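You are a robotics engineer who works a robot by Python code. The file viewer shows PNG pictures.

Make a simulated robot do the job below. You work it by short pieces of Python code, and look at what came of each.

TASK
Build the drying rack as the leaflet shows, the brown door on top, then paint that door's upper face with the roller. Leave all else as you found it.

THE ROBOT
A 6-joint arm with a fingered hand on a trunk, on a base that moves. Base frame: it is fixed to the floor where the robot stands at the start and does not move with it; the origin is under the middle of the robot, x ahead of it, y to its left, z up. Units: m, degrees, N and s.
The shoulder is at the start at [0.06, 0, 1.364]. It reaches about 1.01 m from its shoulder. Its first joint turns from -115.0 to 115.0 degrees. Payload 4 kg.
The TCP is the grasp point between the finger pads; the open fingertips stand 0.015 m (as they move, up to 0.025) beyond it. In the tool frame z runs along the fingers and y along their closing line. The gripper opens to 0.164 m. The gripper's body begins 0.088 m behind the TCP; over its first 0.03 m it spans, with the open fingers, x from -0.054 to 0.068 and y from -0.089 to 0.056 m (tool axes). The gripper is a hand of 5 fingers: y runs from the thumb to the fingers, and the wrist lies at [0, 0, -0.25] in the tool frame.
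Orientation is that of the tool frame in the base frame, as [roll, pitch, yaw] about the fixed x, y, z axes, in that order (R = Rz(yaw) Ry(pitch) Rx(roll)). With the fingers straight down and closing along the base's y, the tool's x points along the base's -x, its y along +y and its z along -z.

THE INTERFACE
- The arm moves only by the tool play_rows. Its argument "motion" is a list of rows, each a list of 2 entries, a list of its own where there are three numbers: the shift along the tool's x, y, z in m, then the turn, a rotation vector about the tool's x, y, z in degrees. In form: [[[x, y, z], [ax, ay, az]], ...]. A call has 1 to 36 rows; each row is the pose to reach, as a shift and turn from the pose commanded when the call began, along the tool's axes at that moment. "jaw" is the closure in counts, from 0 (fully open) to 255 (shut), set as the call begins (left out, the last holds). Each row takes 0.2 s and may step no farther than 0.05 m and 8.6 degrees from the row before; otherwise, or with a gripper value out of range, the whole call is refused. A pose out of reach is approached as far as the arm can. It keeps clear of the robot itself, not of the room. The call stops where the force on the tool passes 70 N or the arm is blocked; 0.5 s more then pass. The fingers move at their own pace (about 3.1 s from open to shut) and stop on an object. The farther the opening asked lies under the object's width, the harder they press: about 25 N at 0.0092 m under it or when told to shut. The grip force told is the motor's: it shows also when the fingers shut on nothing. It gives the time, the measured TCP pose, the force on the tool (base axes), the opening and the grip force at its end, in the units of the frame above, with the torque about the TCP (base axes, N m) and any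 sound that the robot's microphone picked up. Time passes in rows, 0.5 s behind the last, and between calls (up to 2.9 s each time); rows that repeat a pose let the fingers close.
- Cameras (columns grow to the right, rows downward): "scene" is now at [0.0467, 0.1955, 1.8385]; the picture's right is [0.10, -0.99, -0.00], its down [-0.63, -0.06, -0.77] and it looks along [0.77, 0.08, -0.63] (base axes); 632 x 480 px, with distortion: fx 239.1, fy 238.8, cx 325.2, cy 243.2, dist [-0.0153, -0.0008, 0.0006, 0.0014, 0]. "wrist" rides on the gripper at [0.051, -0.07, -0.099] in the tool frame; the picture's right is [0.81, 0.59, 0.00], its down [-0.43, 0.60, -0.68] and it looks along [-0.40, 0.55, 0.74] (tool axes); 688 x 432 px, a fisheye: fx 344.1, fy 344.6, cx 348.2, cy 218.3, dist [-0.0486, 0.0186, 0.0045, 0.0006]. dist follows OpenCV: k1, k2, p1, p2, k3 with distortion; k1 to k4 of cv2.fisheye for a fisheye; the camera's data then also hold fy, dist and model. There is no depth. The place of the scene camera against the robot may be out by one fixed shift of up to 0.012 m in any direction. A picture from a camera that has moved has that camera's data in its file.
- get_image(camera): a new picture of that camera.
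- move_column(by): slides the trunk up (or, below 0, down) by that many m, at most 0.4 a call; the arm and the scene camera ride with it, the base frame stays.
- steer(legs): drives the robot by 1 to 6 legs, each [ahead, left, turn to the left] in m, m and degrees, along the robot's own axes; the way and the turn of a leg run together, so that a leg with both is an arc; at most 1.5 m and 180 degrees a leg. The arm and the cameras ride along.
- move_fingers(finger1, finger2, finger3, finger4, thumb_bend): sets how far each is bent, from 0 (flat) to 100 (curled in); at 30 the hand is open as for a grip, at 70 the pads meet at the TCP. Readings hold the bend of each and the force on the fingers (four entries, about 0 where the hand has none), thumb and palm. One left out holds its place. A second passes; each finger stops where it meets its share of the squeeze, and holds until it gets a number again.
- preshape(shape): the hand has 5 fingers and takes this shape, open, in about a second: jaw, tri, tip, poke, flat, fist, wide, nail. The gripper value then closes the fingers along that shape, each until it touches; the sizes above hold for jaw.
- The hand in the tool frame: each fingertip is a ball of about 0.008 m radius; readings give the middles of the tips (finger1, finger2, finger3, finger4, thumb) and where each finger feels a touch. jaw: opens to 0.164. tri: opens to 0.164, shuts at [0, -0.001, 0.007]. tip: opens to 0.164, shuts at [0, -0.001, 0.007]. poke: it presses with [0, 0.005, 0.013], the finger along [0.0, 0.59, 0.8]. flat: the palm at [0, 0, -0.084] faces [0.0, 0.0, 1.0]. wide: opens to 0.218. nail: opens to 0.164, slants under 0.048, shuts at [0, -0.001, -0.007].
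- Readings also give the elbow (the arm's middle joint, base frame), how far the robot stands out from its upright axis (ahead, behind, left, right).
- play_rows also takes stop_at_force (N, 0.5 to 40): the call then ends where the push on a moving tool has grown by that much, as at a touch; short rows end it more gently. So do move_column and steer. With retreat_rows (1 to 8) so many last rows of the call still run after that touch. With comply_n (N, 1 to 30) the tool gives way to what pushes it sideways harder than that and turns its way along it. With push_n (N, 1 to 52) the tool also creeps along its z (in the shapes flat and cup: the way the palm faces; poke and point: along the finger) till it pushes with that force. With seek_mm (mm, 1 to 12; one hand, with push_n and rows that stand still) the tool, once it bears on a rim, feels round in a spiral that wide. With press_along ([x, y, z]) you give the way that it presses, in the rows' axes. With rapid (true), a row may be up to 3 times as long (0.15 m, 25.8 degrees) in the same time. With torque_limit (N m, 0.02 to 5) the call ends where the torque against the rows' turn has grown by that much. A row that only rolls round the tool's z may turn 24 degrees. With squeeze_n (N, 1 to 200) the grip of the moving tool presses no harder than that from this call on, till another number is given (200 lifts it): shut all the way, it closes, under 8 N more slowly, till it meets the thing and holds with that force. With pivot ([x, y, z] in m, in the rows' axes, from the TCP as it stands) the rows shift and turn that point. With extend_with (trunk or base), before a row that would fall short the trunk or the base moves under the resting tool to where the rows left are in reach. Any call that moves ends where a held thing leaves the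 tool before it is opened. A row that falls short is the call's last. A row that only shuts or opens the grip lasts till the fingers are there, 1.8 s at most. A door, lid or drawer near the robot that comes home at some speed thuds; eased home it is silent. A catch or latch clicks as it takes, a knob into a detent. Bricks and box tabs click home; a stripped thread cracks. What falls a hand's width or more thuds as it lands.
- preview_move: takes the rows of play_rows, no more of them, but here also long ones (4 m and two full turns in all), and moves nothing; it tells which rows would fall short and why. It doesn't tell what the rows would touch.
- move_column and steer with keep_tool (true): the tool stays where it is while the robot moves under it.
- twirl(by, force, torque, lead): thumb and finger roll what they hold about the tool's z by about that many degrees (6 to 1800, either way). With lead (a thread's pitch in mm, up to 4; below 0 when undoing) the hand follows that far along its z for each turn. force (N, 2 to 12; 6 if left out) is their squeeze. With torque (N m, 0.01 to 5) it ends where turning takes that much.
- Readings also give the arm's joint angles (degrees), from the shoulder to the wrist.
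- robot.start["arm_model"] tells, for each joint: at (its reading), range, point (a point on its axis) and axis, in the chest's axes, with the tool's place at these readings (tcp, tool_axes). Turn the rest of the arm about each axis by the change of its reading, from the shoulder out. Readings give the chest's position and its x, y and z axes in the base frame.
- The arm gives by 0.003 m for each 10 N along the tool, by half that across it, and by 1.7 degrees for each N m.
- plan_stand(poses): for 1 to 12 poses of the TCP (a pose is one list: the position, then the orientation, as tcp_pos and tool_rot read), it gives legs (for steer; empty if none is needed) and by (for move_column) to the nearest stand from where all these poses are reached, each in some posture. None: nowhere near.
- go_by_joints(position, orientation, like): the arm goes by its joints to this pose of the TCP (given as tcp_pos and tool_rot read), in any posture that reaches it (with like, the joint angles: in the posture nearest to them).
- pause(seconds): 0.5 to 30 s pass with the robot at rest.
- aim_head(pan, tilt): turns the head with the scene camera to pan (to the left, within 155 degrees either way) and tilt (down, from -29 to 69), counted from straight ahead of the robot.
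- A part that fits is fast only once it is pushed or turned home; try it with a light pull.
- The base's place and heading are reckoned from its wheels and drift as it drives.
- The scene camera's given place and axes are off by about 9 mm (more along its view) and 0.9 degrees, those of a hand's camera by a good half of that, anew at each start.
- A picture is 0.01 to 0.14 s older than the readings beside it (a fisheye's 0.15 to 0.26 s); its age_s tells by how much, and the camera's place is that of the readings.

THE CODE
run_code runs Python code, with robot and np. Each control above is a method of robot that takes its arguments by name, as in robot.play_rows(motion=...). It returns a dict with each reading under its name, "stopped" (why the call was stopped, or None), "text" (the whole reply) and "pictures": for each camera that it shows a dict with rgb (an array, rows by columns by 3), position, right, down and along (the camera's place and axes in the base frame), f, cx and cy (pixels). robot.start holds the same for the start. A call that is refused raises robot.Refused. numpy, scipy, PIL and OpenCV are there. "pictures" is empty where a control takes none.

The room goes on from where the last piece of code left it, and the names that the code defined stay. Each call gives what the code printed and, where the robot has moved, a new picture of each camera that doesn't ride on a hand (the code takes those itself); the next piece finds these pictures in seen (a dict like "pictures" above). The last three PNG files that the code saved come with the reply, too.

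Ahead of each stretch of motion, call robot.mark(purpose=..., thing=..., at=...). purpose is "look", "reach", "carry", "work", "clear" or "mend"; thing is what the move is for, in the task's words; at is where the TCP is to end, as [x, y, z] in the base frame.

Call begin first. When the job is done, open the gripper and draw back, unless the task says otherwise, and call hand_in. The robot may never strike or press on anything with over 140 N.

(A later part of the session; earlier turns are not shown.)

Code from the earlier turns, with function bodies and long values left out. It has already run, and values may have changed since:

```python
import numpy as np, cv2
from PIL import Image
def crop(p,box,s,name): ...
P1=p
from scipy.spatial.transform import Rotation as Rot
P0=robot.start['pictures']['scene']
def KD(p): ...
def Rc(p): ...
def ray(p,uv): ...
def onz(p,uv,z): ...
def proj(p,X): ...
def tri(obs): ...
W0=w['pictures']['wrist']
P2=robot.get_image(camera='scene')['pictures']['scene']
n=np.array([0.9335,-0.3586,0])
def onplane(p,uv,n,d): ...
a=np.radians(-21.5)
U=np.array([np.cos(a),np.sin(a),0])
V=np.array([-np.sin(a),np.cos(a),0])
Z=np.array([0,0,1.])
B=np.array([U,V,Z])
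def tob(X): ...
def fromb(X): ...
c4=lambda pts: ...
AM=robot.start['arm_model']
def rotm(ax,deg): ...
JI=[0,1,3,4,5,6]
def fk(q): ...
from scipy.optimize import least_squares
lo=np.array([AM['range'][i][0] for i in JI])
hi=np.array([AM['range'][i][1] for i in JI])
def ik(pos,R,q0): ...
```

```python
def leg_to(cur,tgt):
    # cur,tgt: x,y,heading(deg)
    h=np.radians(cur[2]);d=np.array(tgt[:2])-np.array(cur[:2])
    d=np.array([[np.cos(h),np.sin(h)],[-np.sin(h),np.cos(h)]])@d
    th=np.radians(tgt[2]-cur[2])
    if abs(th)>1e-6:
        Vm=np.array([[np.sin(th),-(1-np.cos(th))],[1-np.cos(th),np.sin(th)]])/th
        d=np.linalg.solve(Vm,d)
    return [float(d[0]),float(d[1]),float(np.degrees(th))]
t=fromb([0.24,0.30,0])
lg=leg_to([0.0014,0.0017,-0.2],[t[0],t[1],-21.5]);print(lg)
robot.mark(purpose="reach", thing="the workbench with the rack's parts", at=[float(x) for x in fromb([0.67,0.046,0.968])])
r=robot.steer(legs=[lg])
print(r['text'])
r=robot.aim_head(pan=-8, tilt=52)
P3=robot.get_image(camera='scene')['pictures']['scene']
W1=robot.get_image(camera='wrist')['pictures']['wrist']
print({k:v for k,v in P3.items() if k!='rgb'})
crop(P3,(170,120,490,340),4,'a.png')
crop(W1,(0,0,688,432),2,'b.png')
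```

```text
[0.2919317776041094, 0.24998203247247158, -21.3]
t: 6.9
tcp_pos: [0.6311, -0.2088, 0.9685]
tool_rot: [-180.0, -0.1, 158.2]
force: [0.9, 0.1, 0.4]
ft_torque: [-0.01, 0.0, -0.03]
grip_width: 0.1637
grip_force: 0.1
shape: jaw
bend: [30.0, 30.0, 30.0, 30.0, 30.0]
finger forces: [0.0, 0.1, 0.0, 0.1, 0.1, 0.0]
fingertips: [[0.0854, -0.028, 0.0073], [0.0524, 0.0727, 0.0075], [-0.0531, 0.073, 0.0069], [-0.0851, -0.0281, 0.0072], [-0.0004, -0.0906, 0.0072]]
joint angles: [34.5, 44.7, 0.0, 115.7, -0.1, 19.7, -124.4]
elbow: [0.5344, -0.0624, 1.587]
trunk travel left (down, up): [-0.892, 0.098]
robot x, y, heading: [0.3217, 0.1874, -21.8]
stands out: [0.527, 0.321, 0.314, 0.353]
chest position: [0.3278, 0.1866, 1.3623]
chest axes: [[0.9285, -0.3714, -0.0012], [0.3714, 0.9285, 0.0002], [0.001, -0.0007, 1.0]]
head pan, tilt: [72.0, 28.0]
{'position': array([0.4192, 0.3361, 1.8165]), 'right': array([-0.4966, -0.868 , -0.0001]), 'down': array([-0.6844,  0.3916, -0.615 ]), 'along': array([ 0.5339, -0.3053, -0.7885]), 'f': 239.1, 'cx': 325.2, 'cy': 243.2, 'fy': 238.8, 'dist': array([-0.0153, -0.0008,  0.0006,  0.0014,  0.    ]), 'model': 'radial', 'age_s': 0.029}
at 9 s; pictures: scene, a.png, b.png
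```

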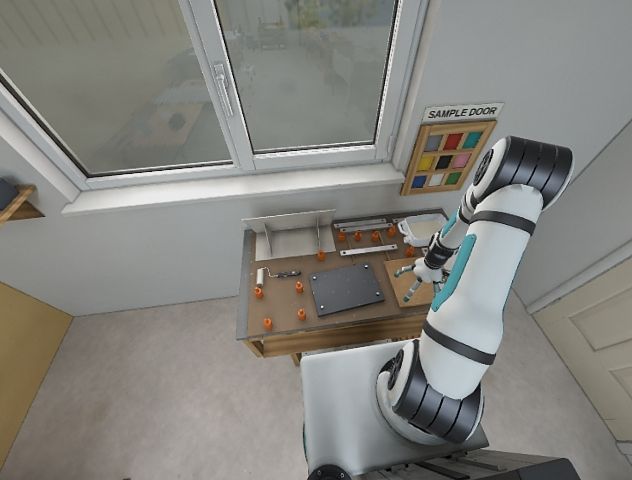

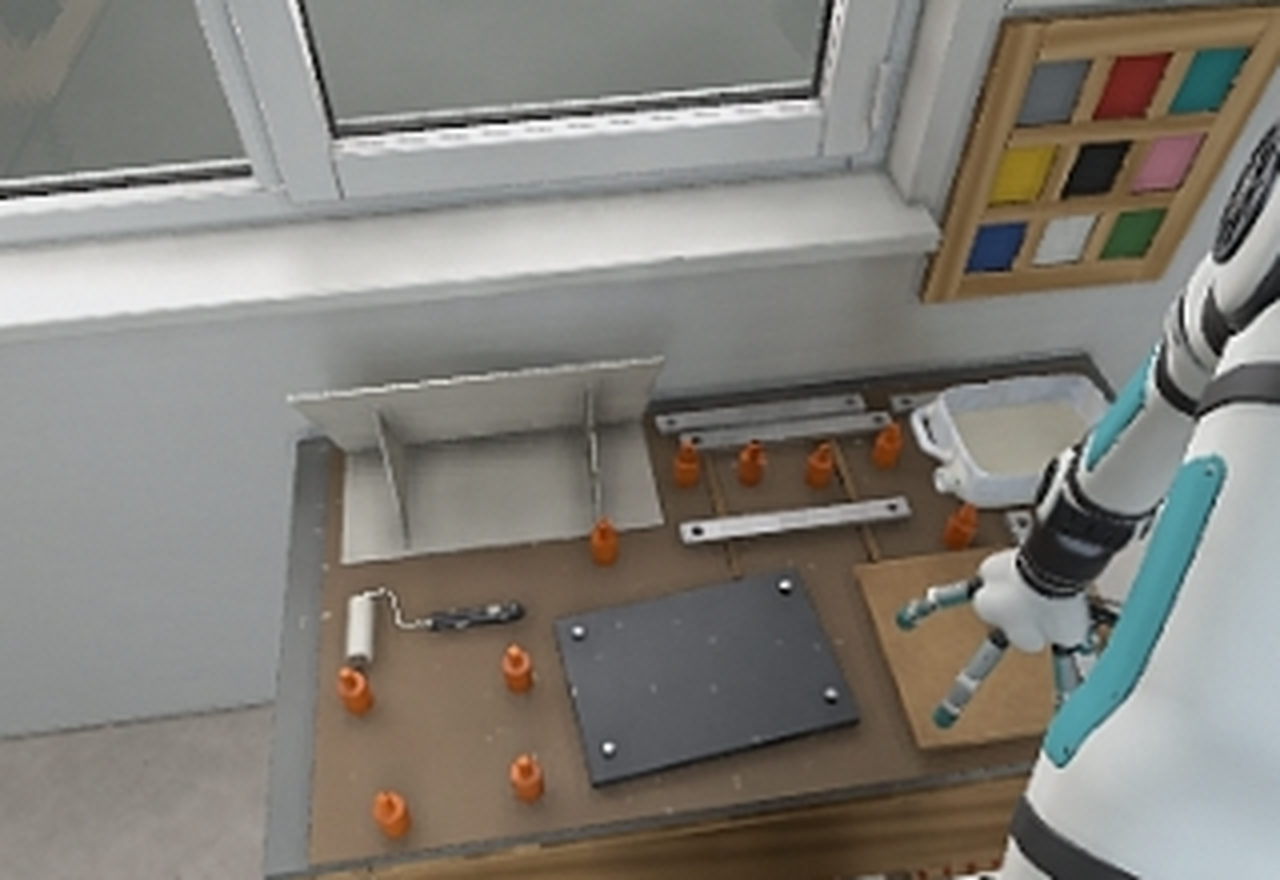

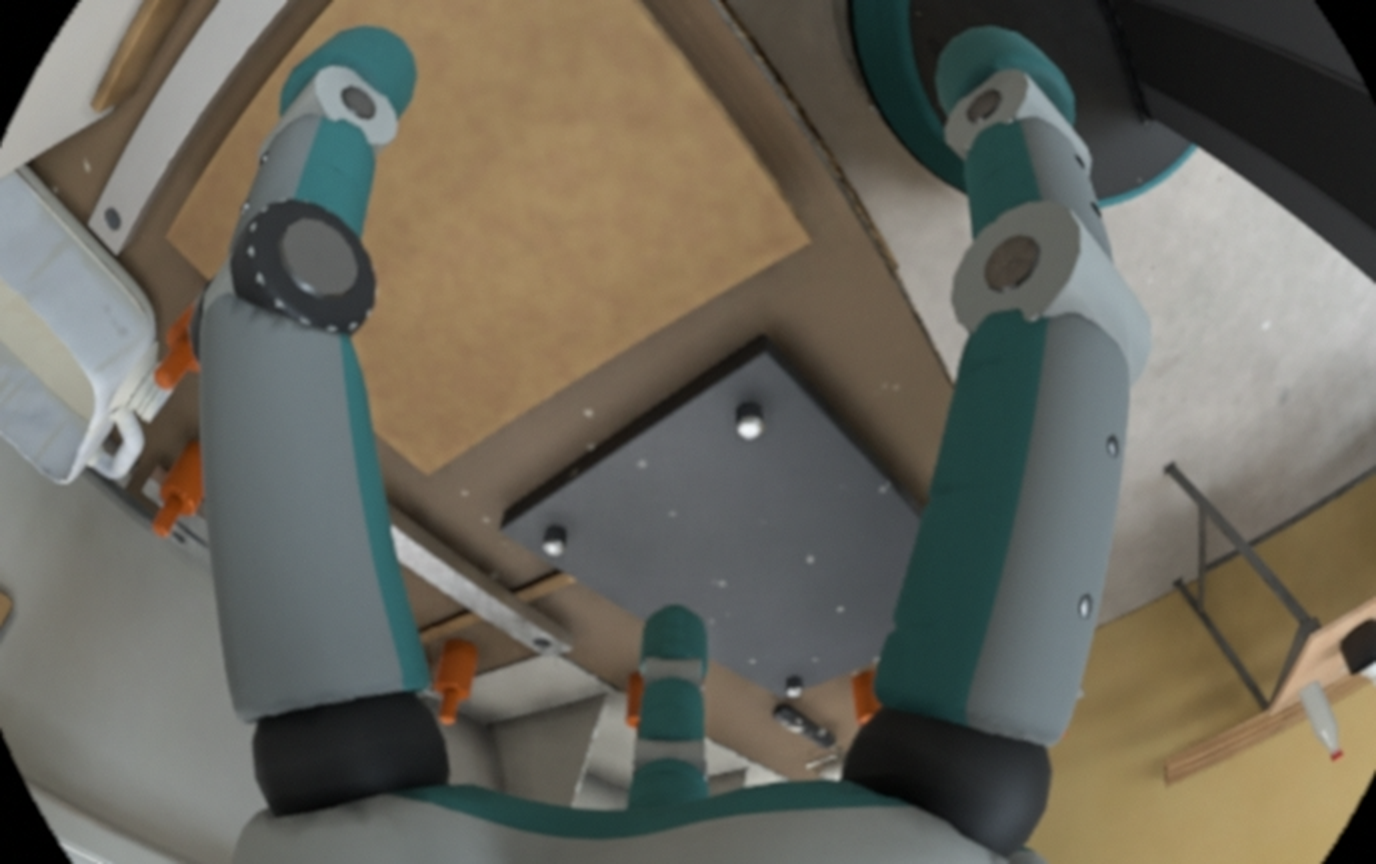

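```python
def cc(x0,y0,s): return lambda x,y:(x0+x/s-0.5,y0+y/s-0.5)
A0=cc(220,130,4);A3=cc(170,120,4);A00=cc(270,190,4)
pairs={'leaf top L':(A0(433,354),A3(288,398)),'leaf top R':(A0(717,430),A3(664,356)),
'base fl':(A0(421,503),A3(343,563)),'base fr':(A0(677,585),A3(663,523)),
'sill R top front':(A0(1033,428),A3(938,232)),'sill R back':(A0(1013,368),A3(888,170)),
'glass BR':(A0(960,282),A3(815,97)),'glass BL':(A0(555,203),A3(335,135)),
'bench fl':(A00(52,425),A3(264,875)),'bench br':(A00(1018,405),A3(1088,354)),
'pin NL':(A00(324,463),A3(608,747)),'pin NR':(A00(533,526),A3(830,693)),'pin FL':(A00(354,379),A3(578,631)),'pin FR':(A00(547,431),A3(784,585))}
for k,(a0,a3) in pairs.items():
    X,e=tri([(P0,a0),(P3,a3)]);print(k,tob(X),e)
print('handle',tob(tri([(P0,(353,140)),(P3,(228,115))])[0]))
print(tob(r['chest position']),tob(r['tcp_pos']))
```

```text
leaf top L [1.0203 0.721  1.0737] [array([ 0.3, -0.2]), array([-0.3,  0.4])]
leaf top R [1.0259 0.3102 1.0746] [array([ 0.1, -0.1]), array([-0.1,  0.1])]
base fl [0.9836 0.7217 0.8107] [array([ 0.4, -0.2]), array([-0.3,  0.4])]
base fr [0.9839 0.3093 0.8195] [array([-0.1,  0.1]), array([ 0.1, -0.1])]
sill R top front [ 1.1533 -0.0437  1.1129] [array([-0.4,  0.4]), array([ 0.2, -0.5])]
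sill R back [ 1.2615 -0.0129  1.129 ] [array([-0.3,  0.3]), array([ 0.1, -0.4])]
glass BR [1.3044 0.0819 1.2109] [array([-0.4,  0.5]), array([ 0.2, -0.6])]
glass BL [1.2889 0.6491 1.2149] [array([ 0.3, -0.3]), array([-0.2,  0.5])]
bench fl [0.6276 0.8087 0.7496] [array([ 0.3, -0.1]), array([-0.3,  0.3])]
bench br [ 1.2016 -0.3737  0.8244] [array([-0.7,  0.5]), array([ 0.3, -0.6])]
pin NL [0.6843 0.4226 0.8342] [array([ 0.1, -0.1]), array([-0.1,  0.2])]
pin NR [0.7112 0.1677 0.8372] [array([-0.1,  0. ]), array([ 0., -0.])]
pin FL [0.8289 0.4384 0.8377] [array([ 0.2, -0.1]), array([-0.2,  0.2])]
pin FR [0.8551 0.1847 0.8421] [array([-0.1,  0. ]), array([ 0. , -0.1])]
handle [1.1292 0.6563 1.4741]
[0.2367 0.2937 1.3623] [0.6638 0.037  0.9685]
at 9 s; pictures: none, as the robot has not moved
```

```python
robot.mark(purpose="look", thing="the leaflet", at=[float(x) for x in fromb([1.11,0.5,1.18])])
r=robot.preshape(shape='tri')
print(r['text'])
W2=robot.get_image(camera='wrist')['pictures']['wrist']
crop(W2,(0,0,688,432),2,'b.png')
```

```text
t: 9.7
tcp_pos: [0.6312, -0.2089, 0.9685]
tool_rot: [-180.0, -0.1, 158.2]
force: [0.1, 0.2, 0.0]
ft_torque: [0.02, 0.0, 0.01]
grip_width: 0.1637
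grip_force: 0.0
shape: tri
bend: [10.0, 30.0, 30.0, 10.0, 22.0]
finger forces: [0.0, 0.1, 0.0, 0.1, 0.1, 0.0]
fingertips: [[0.1087, -0.0345, -0.0069], [0.0524, 0.0727, 0.0075], [-0.0531, 0.073, 0.0069], [-0.108, -0.0343, -0.0064], [-0.0004, -0.0906, 0.0072]]
joint angles: [34.5, 44.7, 0.0, 115.7, -0.1, 19.7, -124.4]
elbow: [0.5344, -0.0624, 1.587]
trunk travel left (down, up): [-0.892, 0.098]
robot x, y, heading: [0.3217, 0.1875, -21.8]
stands out: [0.552, 0.321, 0.308, 0.354]
chest position: [0.3279, 0.1865, 1.3623]
chest axes: [[0.9285, -0.3714, -0.0013], [0.3714, 0.9285, 0.0003], [0.0011, -0.0008, 1.0]]
head pan, tilt: [-8.0, 52.0]
at 10 s; pictures: scene, b.png
```

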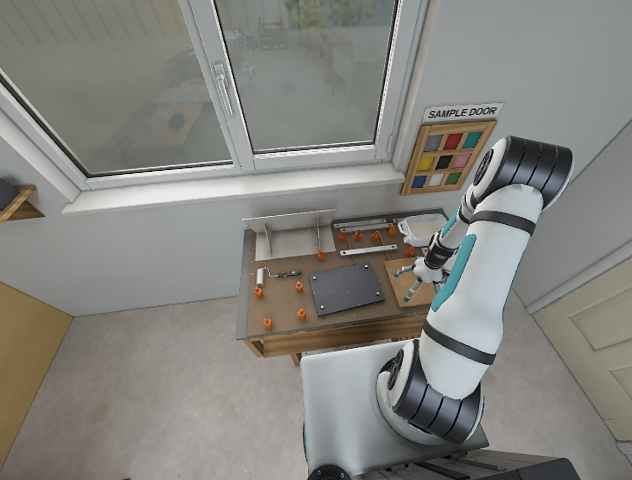

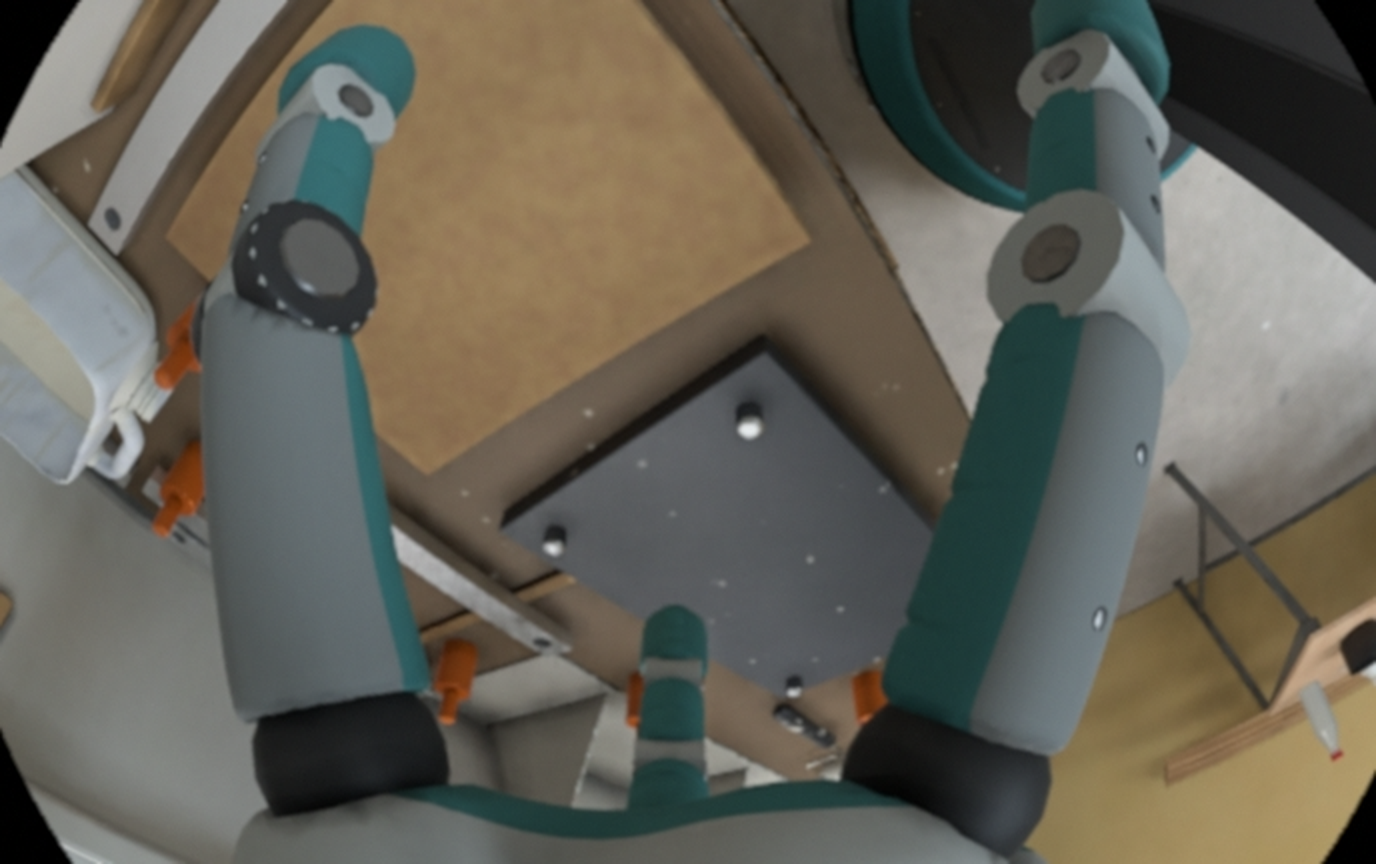

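```python
def Rrpy(rpy): return Rot.from_euler('xyz',rpy,degrees=True).as_matrix()
def rpy(R): return Rot.from_matrix(R).as_euler('xyz',degrees=True)
LAST=r
def chest(r=None):
    r=r or LAST
    C=np.array(r['chest axes'])
    if C[0,1]*np.sin(np.radians(r['robot x, y, heading'][2]))<0: C=C.T   # rows -> axes
    return np.array(r['chest position']),C.T
def fkw(q,r=None):
    c,C=chest(r);p,R,pts=fk(q);return c+C@p,C@R,pts@C.T+c
print(fkw(r['joint angles'])[0],rpy(fkw(r['joint angles'])[1]),r['tcp_pos'],r['tool_rot'])
Rt=Rrpy(r['tool_rot'])
CAMP=Rt.T@(W2['position']-np.array(r['tcp_pos']));CAMR=Rt.T@Rc(W2);print(CAMP,CAMR)
def wcam(p,R):
    d=dict(W2);d['position']=p+R@CAMP;M=R@CAMR;d['right'],d['down'],d['along']=M.T;return d
free=np.zeros((432,688),np.uint8)
cv2.fillPoly(free,[np.array([(210,0),(512,0),(490,150),(465,260),(420,360),(360,375),(360,298),(315,298),(315,375),(220,360),(190,170),(210,40)])],1)
from scipy.ndimage import distance_transform_edt as edt, map_coordinates
fp=np.pad(free,200);sd=edt(fp)-edt(1-fp)
def handpts(tips):
    P=[]
    for t in np.array(tips):
        e=np.r_[t[:2]/np.linalg.norm(t[:2]),0];rr=np.linalg.norm(t[:2])
        b=e*0.045+[0,0,-0.09];k=e*(0.045+0.8*(rr-0.045))+[0,0,t[2]-0.04]
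        for s in np.linspace(0,1,5): P.append(np.r_[b+(k-b)*s,0.013]);P.append(np.r_[k+(t-k)*s,0.01])
    P.append(np.r_[CAMP,0.025])
    for z in np.linspace(-0.12,-0.25,5):P.append([0,0,z,0.056])
    return np.array(P)
HP=handpts(r['fingertips'])
def clear_leaf(p,R,HP):
    X=tob(HP[:,:3]@R.T+p);rad=HP[:,3]
    a=np.array([1.023,1.074]);b=np.array([1.175,0.82]);uz=X[:,[0,2]]
    s=np.clip((uz-a)@(b-a)/((b-a)@(b-a)),0,1);d1=np.linalg.norm(uz-(a+s[:,None]*(b-a)),axis=1)
    dv=np.maximum(0,np.abs(X[:,1]-0.515)-0.21);d1=np.hypot(d1,dv)
    d2=np.hypot(np.maximum(0,1.15-X[:,0]),np.maximum(0,X[:,2]-1.125))
    d3=1.255-X[:,0]
    d4=np.sqrt(np.maximum(0,1.2-X[:,0])**2+np.maximum(0,1.33-X[:,2])**2+np.maximum(0,np.abs(X[:,1]-0.69)-0.03)**2)
    return np.array([(d-rad).min() for d in (d1,d2,d3,d4)])
def leafpt(s,t): # s 0..1 along v, t 0 top ..1 bottom
    s=np.array(s);t=np.array(t)
    return fromb(np.c_[1.023+t*0.152,0.31+0.41*s,1.074-t*0.254])
S,T=np.meshgrid(np.linspace(0.03,0.97,7),np.linspace(0.05,0.95,5));S=S.ravel();T=T.ravel()
def cost(x,S=S,T=T):
    q=np.zeros(7);q[JI]=x;p,R,_=fkw(q);c=wcam(p,R)
    L=leafpt(S,T);uv=proj(c,L)
    vis=map_coordinates(sd,[uv[:,1]+200,uv[:,0]+200],order=1,mode='nearest')
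    d=c['position']-L;dist=np.linalg.norm(d,axis=1);cs=d@fromb([0.858,0,0.513])/dist
    dens=np.log(np.maximum(cs,0.02)**1.5/dist**2).mean()
    cl=clear_leaf(p,R,HP)
    cu=tob(c['position'])[0]
    return -dens+0.01*np.mean(np.maximum(0,8-vis)**2)/3+3e3*np.sum(np.maximum(0,0.04-cl)**2)*3+3e3*max(0,cu-1.145)**2
from scipy.optimize import minimize
best=[]
for q6 in (-165,-140,150):
  for q4 in (-30,0,30):
    s=minimize(cost,[-15,70,40,q4,45,q6],method='SLSQP',bounds=list(zip(lo+6,hi-6)),options={'maxiter':300,'eps':1e-2})
    q=np.zeros(7);q[JI]=s.x;p,R,_=fkw(q)
    print(round(s.fun,3),q.round(0),tob(p),tob(wcam(p,R)['position']),clear_leaf(p,R,HP));best.append((s.fun,q))
```

```text
[ 0.6304 -0.2073  0.9682] [179.9654  -0.1033 158.1817] [0.6312, -0.2089, 0.9685] [-180.0, -0.1, 158.2]
[ 0.0494 -0.0698 -0.0969] [[ 0.8078 -0.434  -0.399 ]
 [ 0.5895  0.594   0.5475]
 [-0.0005 -0.6775  0.7355]]
-0.774 [ -10.   67.    0.   36.   -8.   64. -156.] [1.0853 0.3977 1.1652] [1.1187 0.3444 1.2781] [0.0549 0.0419 0.0719 0.2077]
-0.829 [ -10.   76.    0.   19.   -8.   75. -157.] [1.0898 0.4042 1.167 ] [1.1279 0.3521 1.279 ] [0.0586 0.04   0.0667 0.2005]
-0.758 [  -9.   69.    0.   32.   -5.   68. -159.] [1.0834 0.3999 1.1683] [1.1225 0.3445 1.2782] [0.0616 0.0449 0.0728 0.2051]
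-0.834 [ -11.   76.    0.   18.   -9.   75. -156.] [1.0902 0.407  1.1685] [1.1275 0.3568 1.2816] [0.0587 0.04   0.0665 0.1976]
-0.829 [ -12.   75.    0.   20.  -10.   75. -154.] [1.0866 0.4154 1.1736] [1.1231 0.3673 1.2879] [0.0619 0.0434 0.0703 0.1901]
-0.714 [  -9.   64.    0.   44.   -6.   58. -158.] [1.0854 0.3861 1.1578] [1.1154 0.3296 1.27  ] [0.0475 0.04   0.0722 0.2204]
-0.607 [ -3.  65.   0.  29.  16.  75. 156.] [1.0814 0.3967 1.2446] [1.147  0.352  1.3466] [0.1256 0.1064 0.0817 0.2023]
-0.474 [-12.  62.   0.  30.   5.  67. 144.] [1.1017 0.4789 1.294 ] [1.1458 0.478  1.4154] [0.17   0.1444 0.0486 0.1137]
-0.525 [ -4.  57.   0.  44.  17.  60. 143.] [1.0963 0.4037 1.2586] [1.1458 0.372  1.3737] [0.1403 0.1112 0.0629 0.2029]
at 10 s; pictures: none, as the robot has not moved
```

```python
from scipy.spatial.transform import Slerp
def cur(): return np.array(LAST['tcp_pos']),Rrpy(LAST['tool_rot'])
def torows(poses,start=None):
    p0,R0=start or cur()
    return [[(R0.T@(p-p0)).round(5).tolist(),np.degrees(Rot.from_matrix(R0.T@R).as_rotvec()).round(3).tolist()] for p,R in poses]
def resample(poses,step=0.04,ang=7.5,ease=True,minrows=1):
    # poses: dense list starting with the current pose
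    P=np.array([p for p,R in poses]);Rs=Rot.from_matrix([R for p,R in poses])
    d=np.maximum(np.linalg.norm(np.diff(P,axis=0),axis=1)/step,np.degrees((Rs[:-1].inv()*Rs[1:]).magnitude())/ang)+1e-9
    s=np.r_[0,np.cumsum(d)];L=s[-1]
    if ease and L>1.0:
        n=int(np.ceil(L+1.2));w=np.ones(n);w[0]=0.55;w[-1]=0.35
        if n>3:w[-2]=0.75
        while w.sum()<L: w=np.r_[w[:1],1,w[1:]]
    else: w=np.ones(max(minrows,int(np.ceil(L))))
    ts=np.minimum(np.cumsum(w)/w.sum()*L,L)
    sl=Slerp(s,Rs)
    return [(np.array([np.interp(t,s,P[:,i]) for i in range(3)]),sl(t).as_matrix()) for t in ts]
def brief(r):
    print('t',r['t'],'stopped',r['stopped'],'tcp',tob(r['tcp_pos']),'rot',r['tool_rot'],'F',tob(r['force']).round(1),'T',tob(r['ft_torque']).round(2),'w',r['grip_width'],'gf',r['grip_force'],'ff',r['finger forces'],'q',r['joint angles'])
    known=('t:','tcp_pos','tool_rot','force','ft_torque','grip_','shape','bend','finger forces','fingertips','joint angles','elbow','trunk travel','robot x','stands out','chest','head pan')
    for l in r['text'].split('\n'):
        if not l.startswith(known): print('  >',l)
def play(poses,**kw):
    global LAST
    LAST=robot.play_rows(motion=torows(poses),**kw);brief(LAST);return LAST
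def snap(c): return robot.get_image(camera=c)['pictures'][c]
qg=np.array([-10,72,0,26,-8,72,-157.]);q0=np.array(LAST['joint angles'])
pg,Rg,_=fkw(qg);print(tob(pg),tob(wcam(pg,Rg)['position']),clear_leaf(pg,Rg,HP))
p0,R0=cur();dense=[(p0,R0)]
ctrl=np.array([p0,p0+[0,0,0.2],fromb([0.85,0.36,1.30]),pg])
for s in np.linspace(0,1,41)[1:]:
    p=(1-s)**3*ctrl[0]+3*s*(1-s)**2*ctrl[1]+3*s*s*(1-s)*ctrl[2]+s**3*ctrl[3]
    dense.append((p,Slerp([0,1],Rot.from_matrix([R0,Rg]))(s).as_matrix()))
ps=resample(dense);q=q0
for p,R in ps:
    c,C=chest();q,e=ik(C.T@(p-c),C.T@R,q);print(tob(p),q.round(0),round(e,2),clear_leaf(p,R,HP).min().round(3))
print(robot.preview_move(motion=torows(ps))['text'])
```

```text
[1.0862 0.3955 1.173 ] [1.1241 0.3439 1.2852] [0.0638 0.0458 0.0704 0.2054]
[0.6647 0.0384 0.9902] [  34.   41.    0.  117.   -1.   21. -126.] 0.0 0.362
[0.6698 0.0468 1.0285] [  33.   35.    0.  119.   -2.   24. -129.] 0.0 0.352
[0.6794 0.0621 1.0637] [  30.   30.    0.  121.   -3.   27. -131.] 0.0 0.331
[0.6927 0.0822 1.095 ] [  27.   26.    0.  122.   -3.   30. -132.] 0.0 0.302
[0.7089 0.1056 1.1226] [  23.   22.    0.  122.   -4.   33. -133.] 0.0 0.272
[0.7276 0.1311 1.1464] [  19.   20.    0.  120.   -5.   36. -133.] 0.0 0.244
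[0.7484 0.1579 1.1668] [  15.   19.    0.  118.   -5.   39. -133.] 0.0 0.218
[0.7712 0.1854 1.184 ] [  11.   18.    0.  116.   -6.   41. -133.] 0.0 0.196
[0.7957 0.2131 1.1981] [   7.   19.    0.  112.   -6.   44. -133.] 0.0 0.179
[0.8219 0.2406 1.2092] [   3.   21.    0.  107.   -7.   46. -134.] 0.0 0.168
[0.8499 0.2675 1.2171] [  -0.   24.    0.  102.   -8.   48. -134.] 0.0 0.162
[0.8796 0.2933 1.2217] [  -3.   27.    0.   96.   -8.   50. -136.] 0.0 0.157
[0.9109 0.3175 1.2229] [  -5.   32.    0.   89.   -8.   52. -138.] 0.0 0.151
[0.9436 0.3396 1.2207] [  -7.   37.    0.   81.   -9.   55. -140.] 0.0 0.146
[0.9777 0.359  1.2147] [  -8.   43.    0.   73.   -9.   57. -144.] 0.0 0.124
[1.0125 0.375  1.2049] [  -9.   49.    0.   62.   -9.   60. -147.] 0.0 0.095
[1.0478 0.3871 1.1915] [ -10.   58.    0.   49.   -8.   64. -151.] 0.0 0.069
[1.074  0.3933 1.1792] [ -10.   66.    0.   36.   -8.   68. -155.] 0.0 0.055
[1.0862 0.3955 1.173 ] [ -10.   72.    0.   26.   -8.   72. -157.] 0.0 0.046
every row is in reach
fingertips at the last pose, as now bent (base frame): [[1.122, -0.137, 1.195], [1.066, -0.036, 1.155], [1.124, 0.053, 1.148], [1.242, 0.045, 1.182], [1.229, -0.077, 1.186]]
at 10 s; pictures: scene
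```

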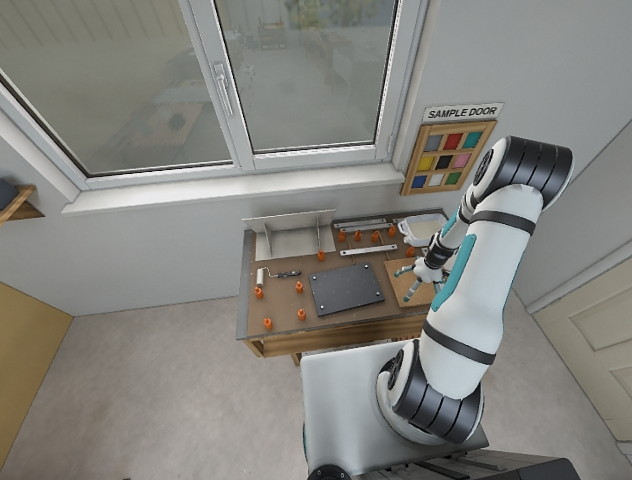

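```python
robot.mark(purpose="look", thing="the leaflet", at=pg.tolist())
play(ps)
W3=snap('wrist');P4=snap('scene')
crop(W3,(0,0,688,432),2,'a.png')
def rect_leaf(imgs,s=3.0,name='b.png'):
    Wd,Hd=int(450*s),int(330*s)
    S,T=np.meshgrid(1.05-1.1*np.arange(Wd)[::-1]/Wd,-0.05+1.1*np.arange(Hd)/Hd)
    L=leafpt(S.ravel(),T.ravel());acc=0
    for c in imgs:
        uv=proj(c,L).astype(np.float32)
        acc=acc+cv2.remap(c['rgb'].astype(np.float32),uv[:,0].reshape(Hd,Wd),uv[:,1].reshape(Hd,Wd),cv2.INTER_CUBIC)
    acc=acc/len(imgs);Image.fromarray(np.clip(acc,0,255).astype(np.uint8)).save(name);return acc
rect_leaf([W3]);
crop(P4,(170,120,490,340),4,'c.png')
```

```text
t 14.7 stopped None tcp [1.0837 0.3972 1.1725] rot [-167.6, -3.5, -123.3] F [0.4 0.1 0.7] T [-0.03 -0.   -0.01] w 0.1639 gf 0.1 ff [0.0, 0.0, 0.0, 0.0, 0.1, 0.0] q [-10.0, 69.2, 0.0, 30.9, -8.3, 69.8, -156.6]
  > joints allow a turn about the tool's z of: [330.0, -10.0]
at 15 s; pictures: scene, a.png, b.png, c.png
```

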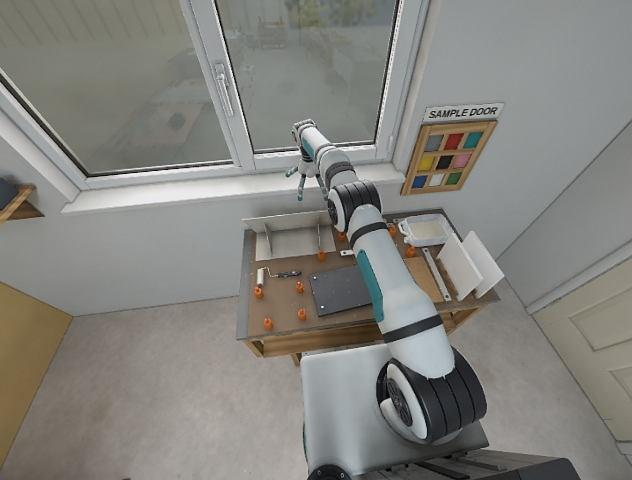

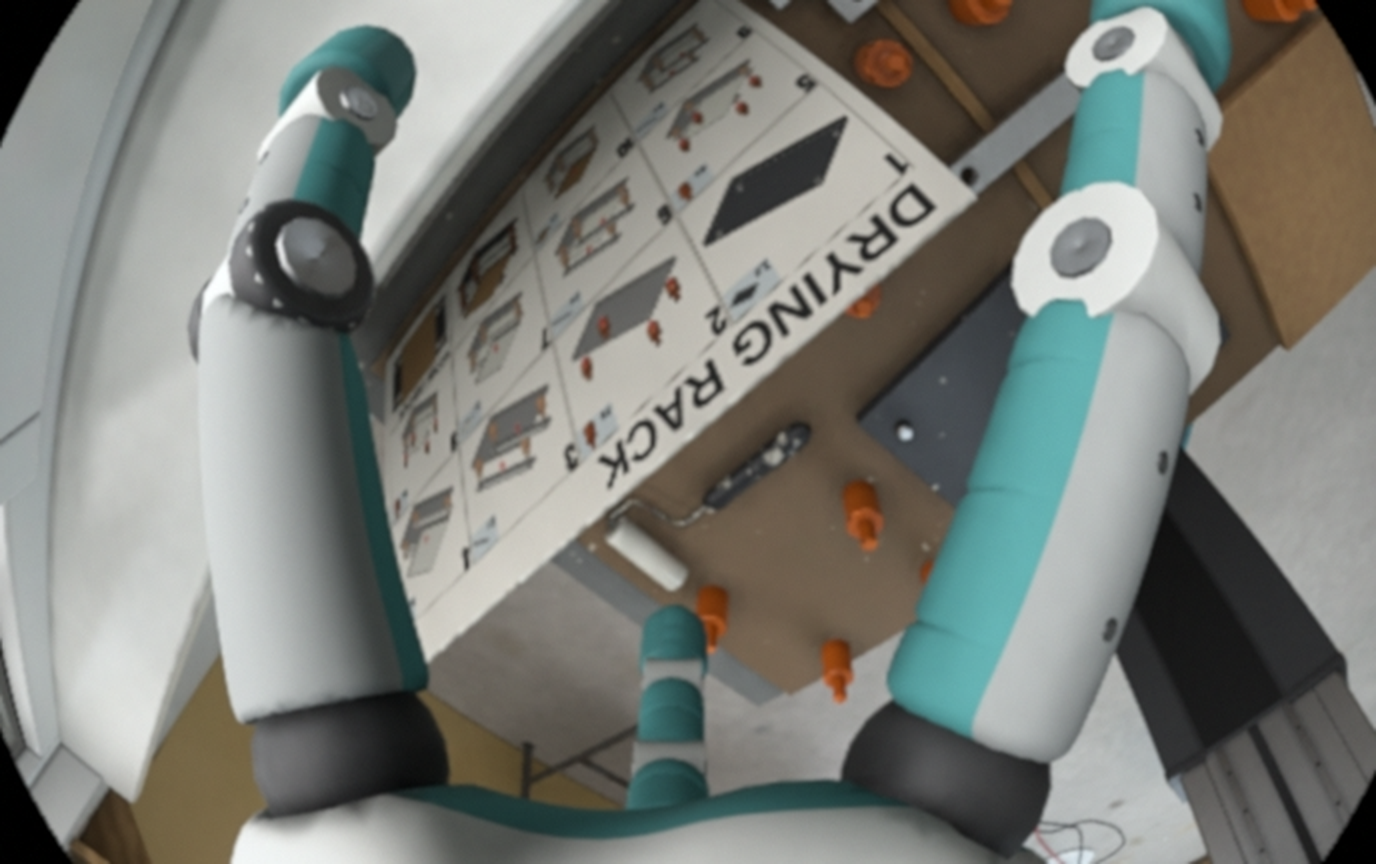

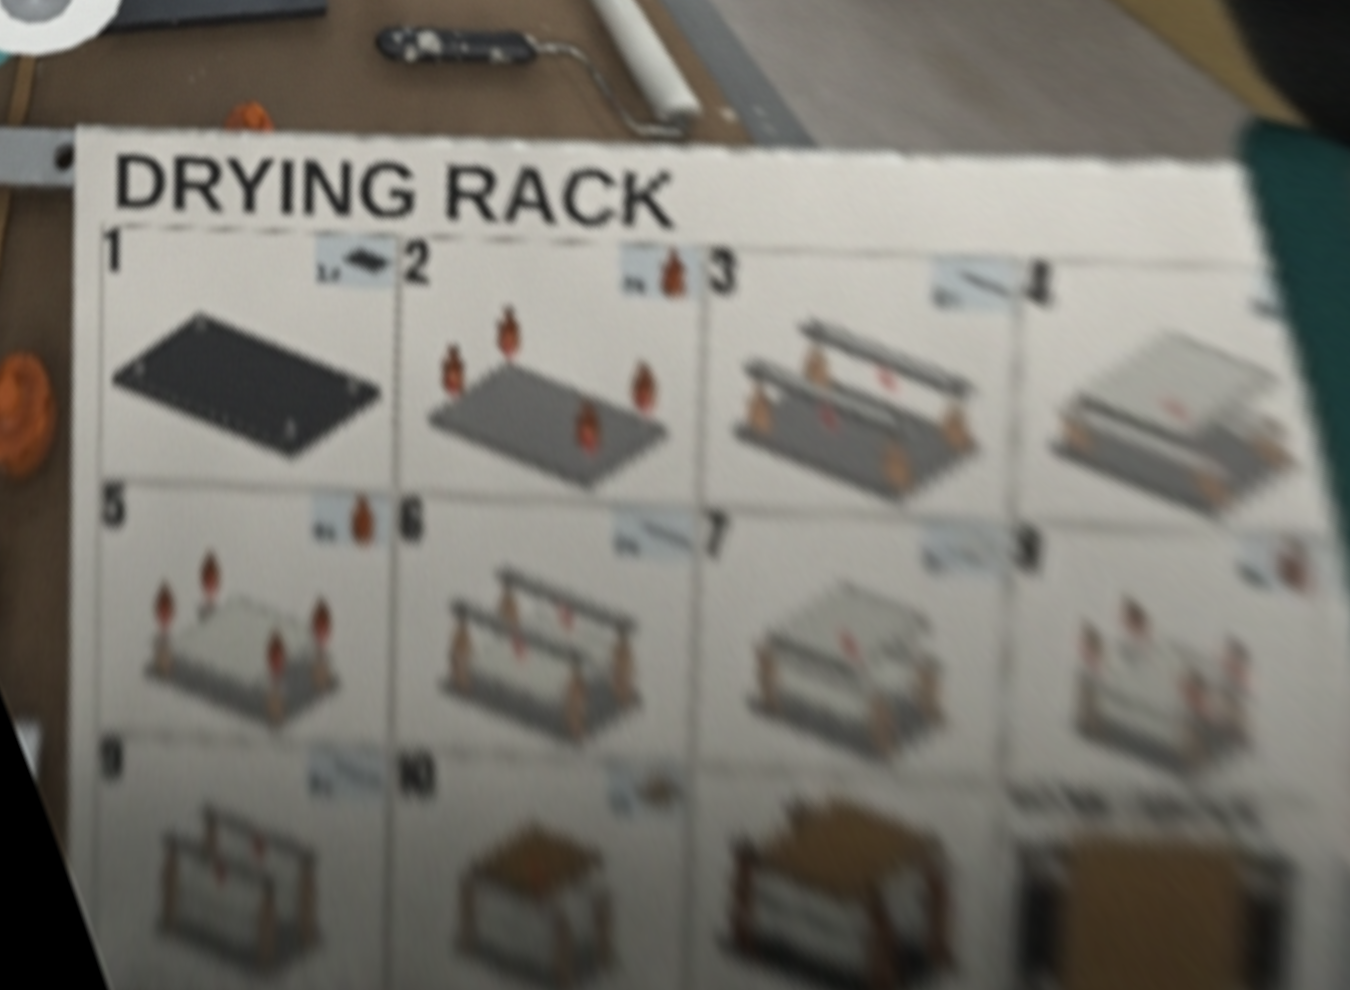

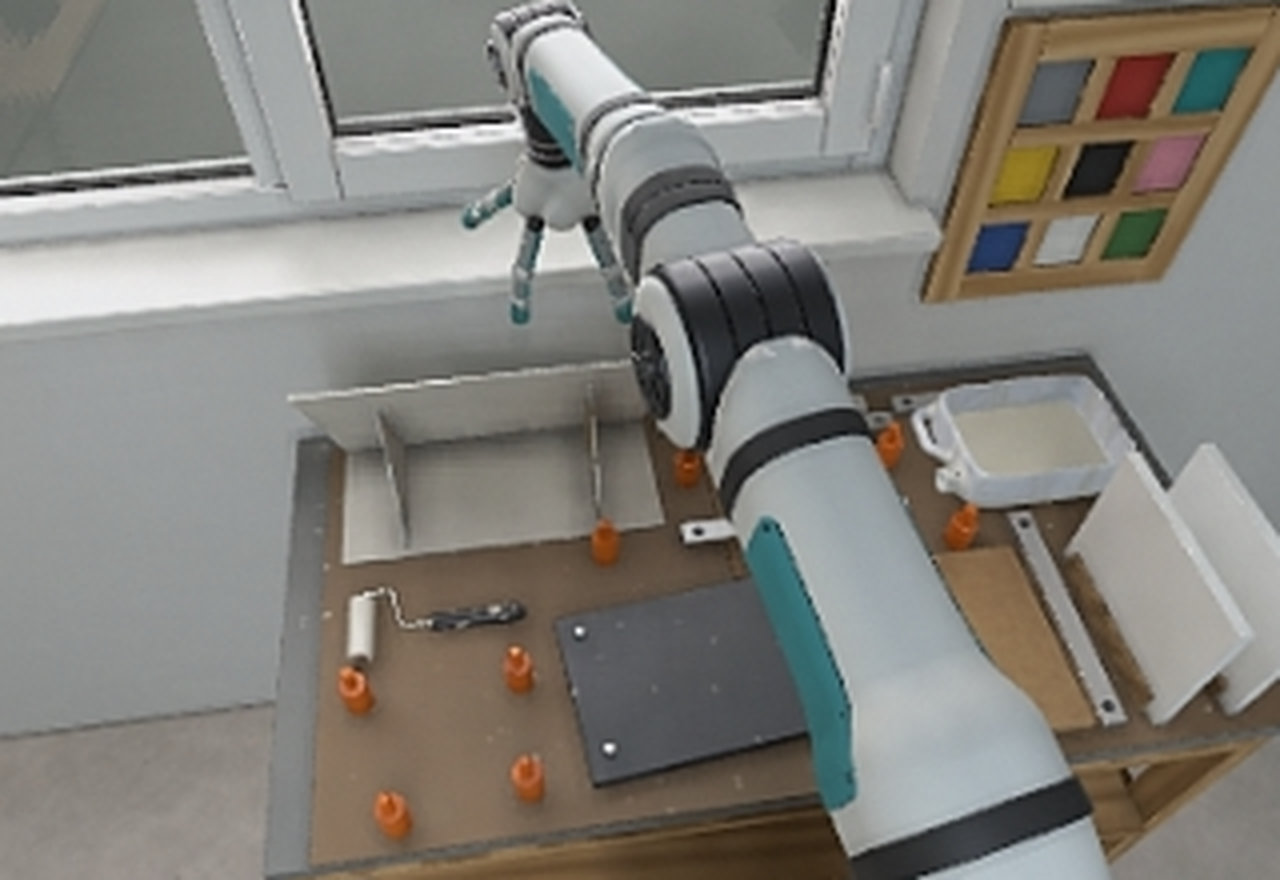

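```python
def snapn(c,n=6):
    ims=[snap(c) for i in range(n)];d=dict(ims[-1]);d['f32']=np.mean([i['rgb'].astype(np.float32) for i in ims],0);d['rgb']=np.clip(d['f32']+0.5,0,255).astype(np.uint8);return d
W3=snapn('wrist',12);P4=snapn('scene',8)
def rect2(c,s0,s1,t0,t1,s,name,sharp=1.2):
    Wd,Hd=int(410*(s1-s0)*s),int(296*(t1-t0)*s)
    S,T=np.meshgrid(np.linspace(s0,s1,Wd),np.linspace(t0,t1,Hd))
    uv=proj(c,leafpt(S.ravel(),T.ravel())).astype(np.float32)
    im=c['f32'];im=im+sharp*(im-cv2.GaussianBlur(im,(0,0),1.2))
    o=cv2.remap(im,uv[:,0].reshape(Hd,Wd),uv[:,1].reshape(Hd,Wd),cv2.INTER_LANCZOS4)
    bg=cv2.GaussianBlur(cv2.dilate(o.mean(2),np.ones((31,201))),(0,0),25)
    o=o/bg[...,None]*240
    Image.fromarray(np.clip(o,0,255).astype(np.uint8)).save(name)
rect2(W3,-0.02,1.1,0.1,1.25,3.0,'a.png')
rect2(W3,0.45,1.1,0.7,1.25,5,'b.png')
crop(P4,(380,200,510,310),9,'c.png')
```

```text
at 15 s; pictures: a.png, b.png, c.png
```

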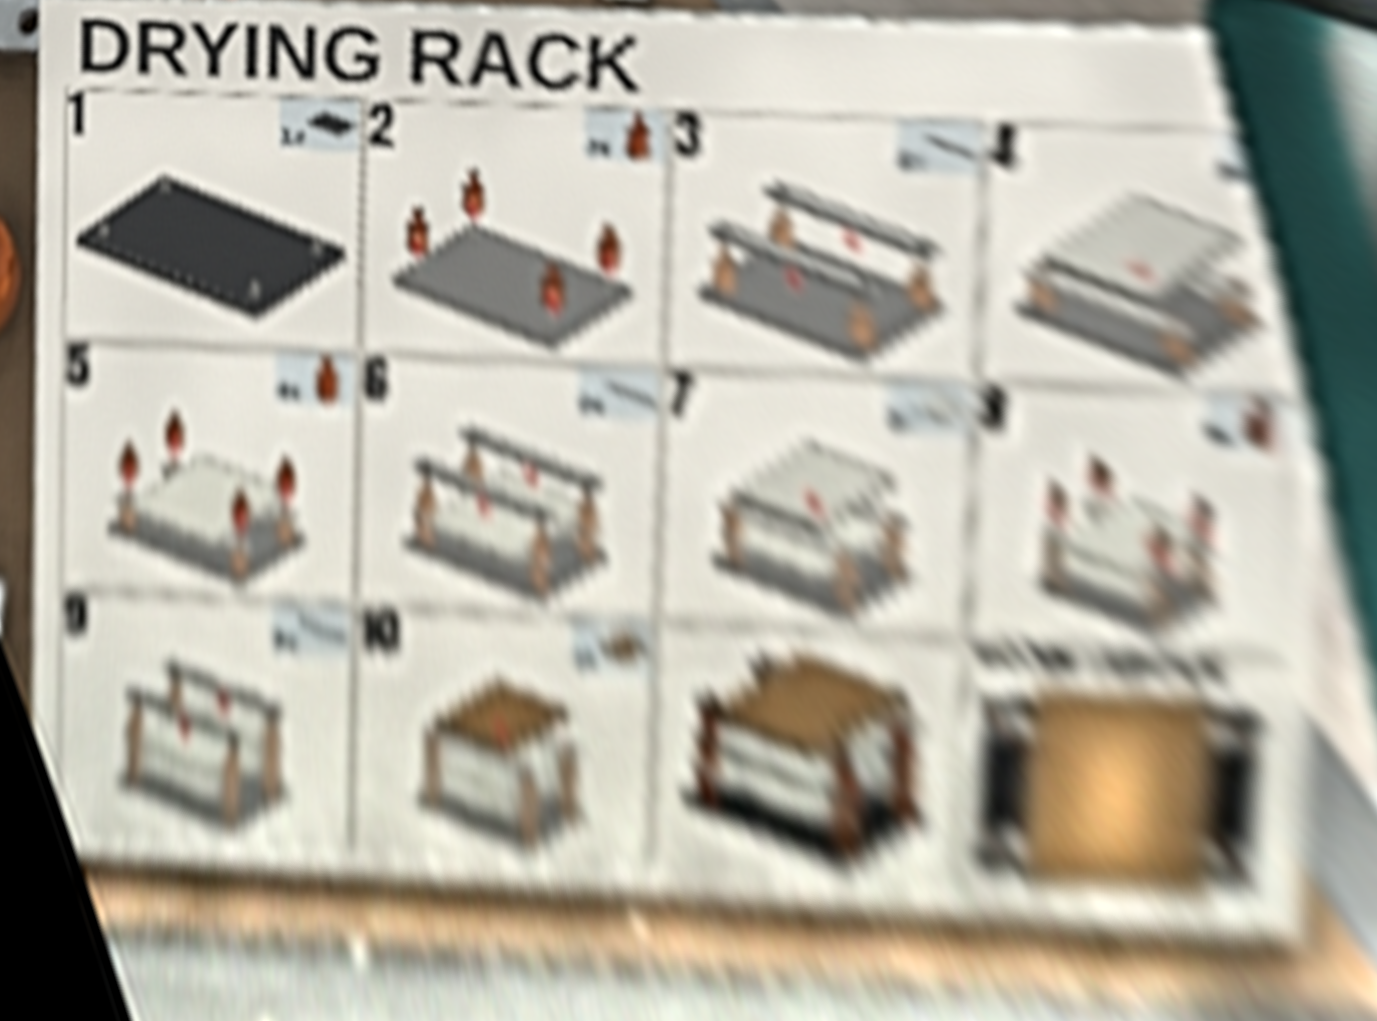

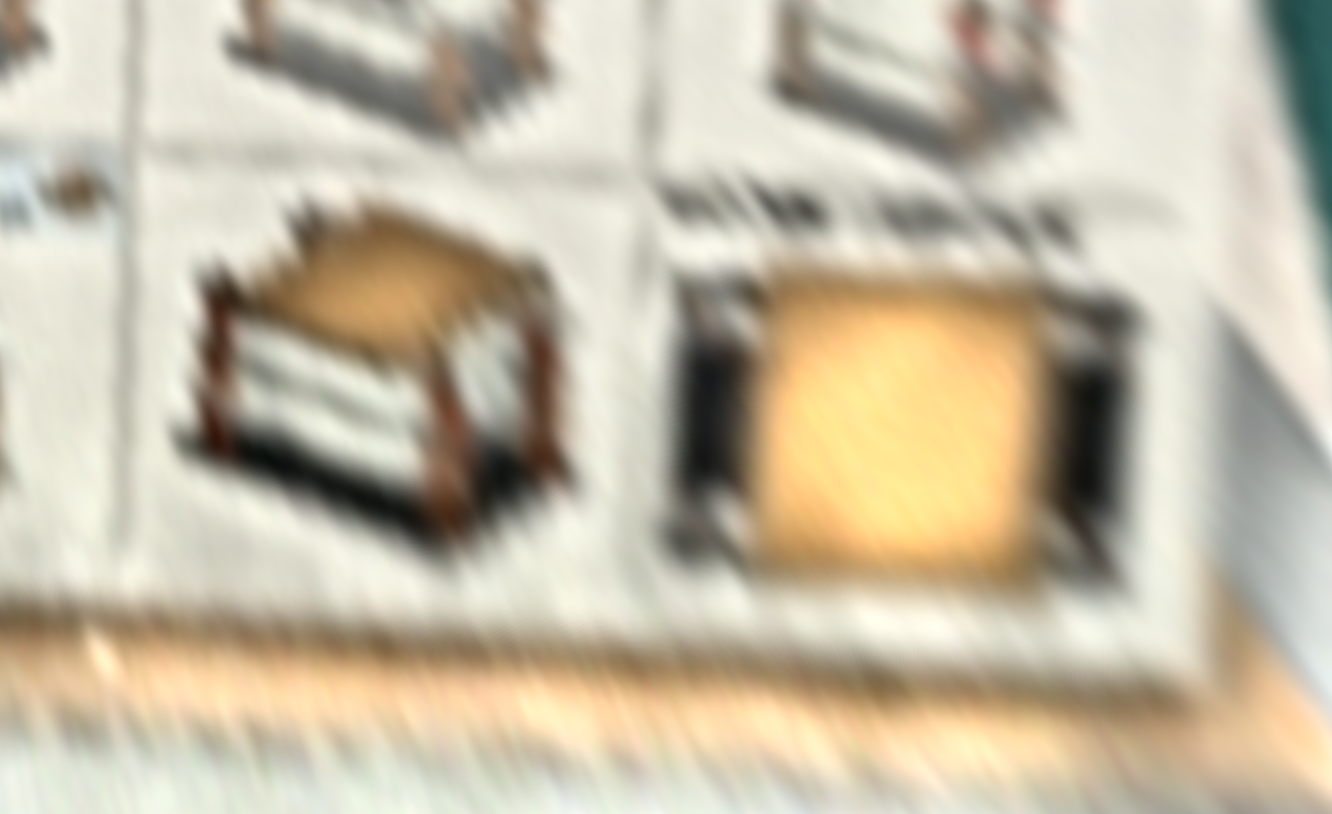

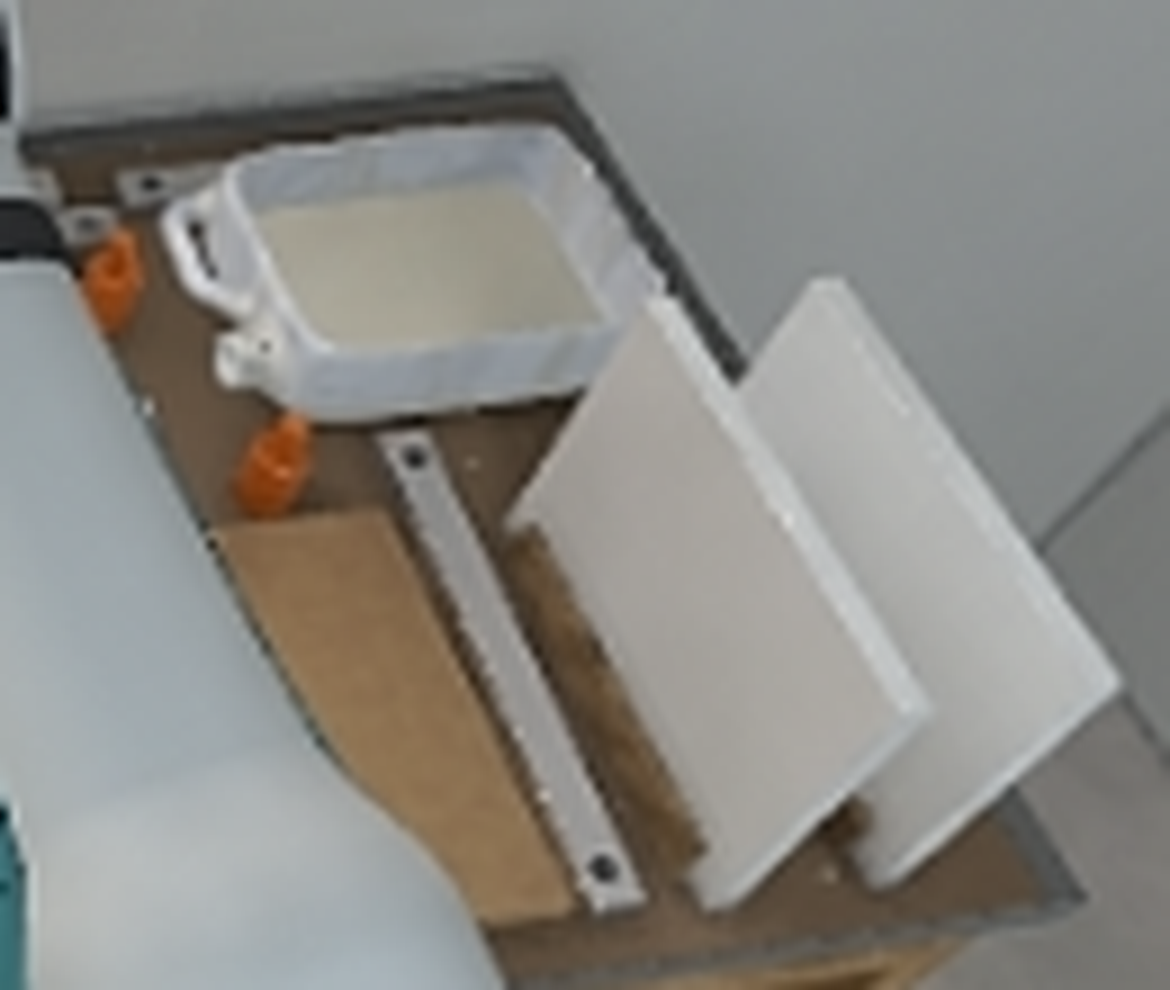

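```python
CP0=np.array([0.051,-0.07,-0.099])
for Wx,rr in ((W0,robot.start),(W2,r),(W3,LAST)):
    Rt=Rrpy(rr['tool_rot']);print(Rt.T@(Wx['position']-np.array(rr['tcp_pos'])),np.degrees(Rot.from_matrix((Rt.T@Rc(Wx))@CAMR.T).as_rotvec()),tob(rr['tcp_pos']),tob(fkw(rr['joint angles'],rr)[0]))
print(W1['position'],W2['position'],W1['along'],W2['along'])
from PIL import ImageDraw
def ortho(c,u0,u1,v0,v1,z,s,name=None,grid=0.05):
    H=int((u1-u0)*s);Wd=int((v1-v0)*s)
    vv,uu=np.meshgrid(v1-(np.arange(Wd)+.5)/s,u1-(np.arange(H)+.5)/s)
    X=fromb(np.c_[uu.ravel(),vv.ravel(),np.full(uu.size,z)])
    uv=proj(c,X).astype(np.float32)
    o=cv2.remap(c['rgb'],uv[:,0].reshape(H,Wd),uv[:,1].reshape(H,Wd),cv2.INTER_CUBIC)
    im=Image.fromarray(o);d=ImageDraw.Draw(im)
    if grid:
        for u in np.arange(np.ceil(u0/grid)*grid,u1,grid):
            d.text((2,(u1-u)*s-5),'%.2f'%u,fill=(255,255,0))
            for v in np.arange(np.ceil(v0/grid)*grid,v1,grid):
                x,y=(v1-v)*s,(u1-u)*s;d.line([x-2,y,x+2,y],fill=(0,255,255));d.line([x,y-2,x,y+2],fill=(0,255,255))
        for v in np.arange(np.ceil(v0/grid)*grid,v1,grid): d.text(((v1-v)*s-12,2),'%.2f'%v,fill=(255,255,0))
    if name: im.save(name)
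    return im
ortho(P3,0.55,1.25,-0.45,0.83,0.82,1100,'a.png');ortho(P4,0.55,1.25,-0.45,0.83,0.82,1100,'b.png');ortho(W1,0.55,1.25,-0.3,0.6,0.83,1400,'c.png');
```

```text
[ 0.0514 -0.0717 -0.098 ] [ 0.0023 -0.1402 -0.1217] [ 0.4934 -0.0782  0.9682] [ 0.4913 -0.079   0.9699]
[ 0.0494 -0.0698 -0.0969] [0. 0. 0.] [0.6638 0.037  0.9685] [0.6625 0.0381 0.9682]
[ 0.0513 -0.0713 -0.0998] [-0.0472  0.0789 -0.0978] [1.0837 0.3972 1.1725] [1.082  0.3951 1.1755]
[ 0.5596 -0.2554  1.0656] [ 0.5596 -0.2554  1.0655] [ 0.5726  0.3606 -0.7362] [ 0.5726  0.3606 -0.7362]
at 15 s; pictures: a.png, b.png, c.png
```

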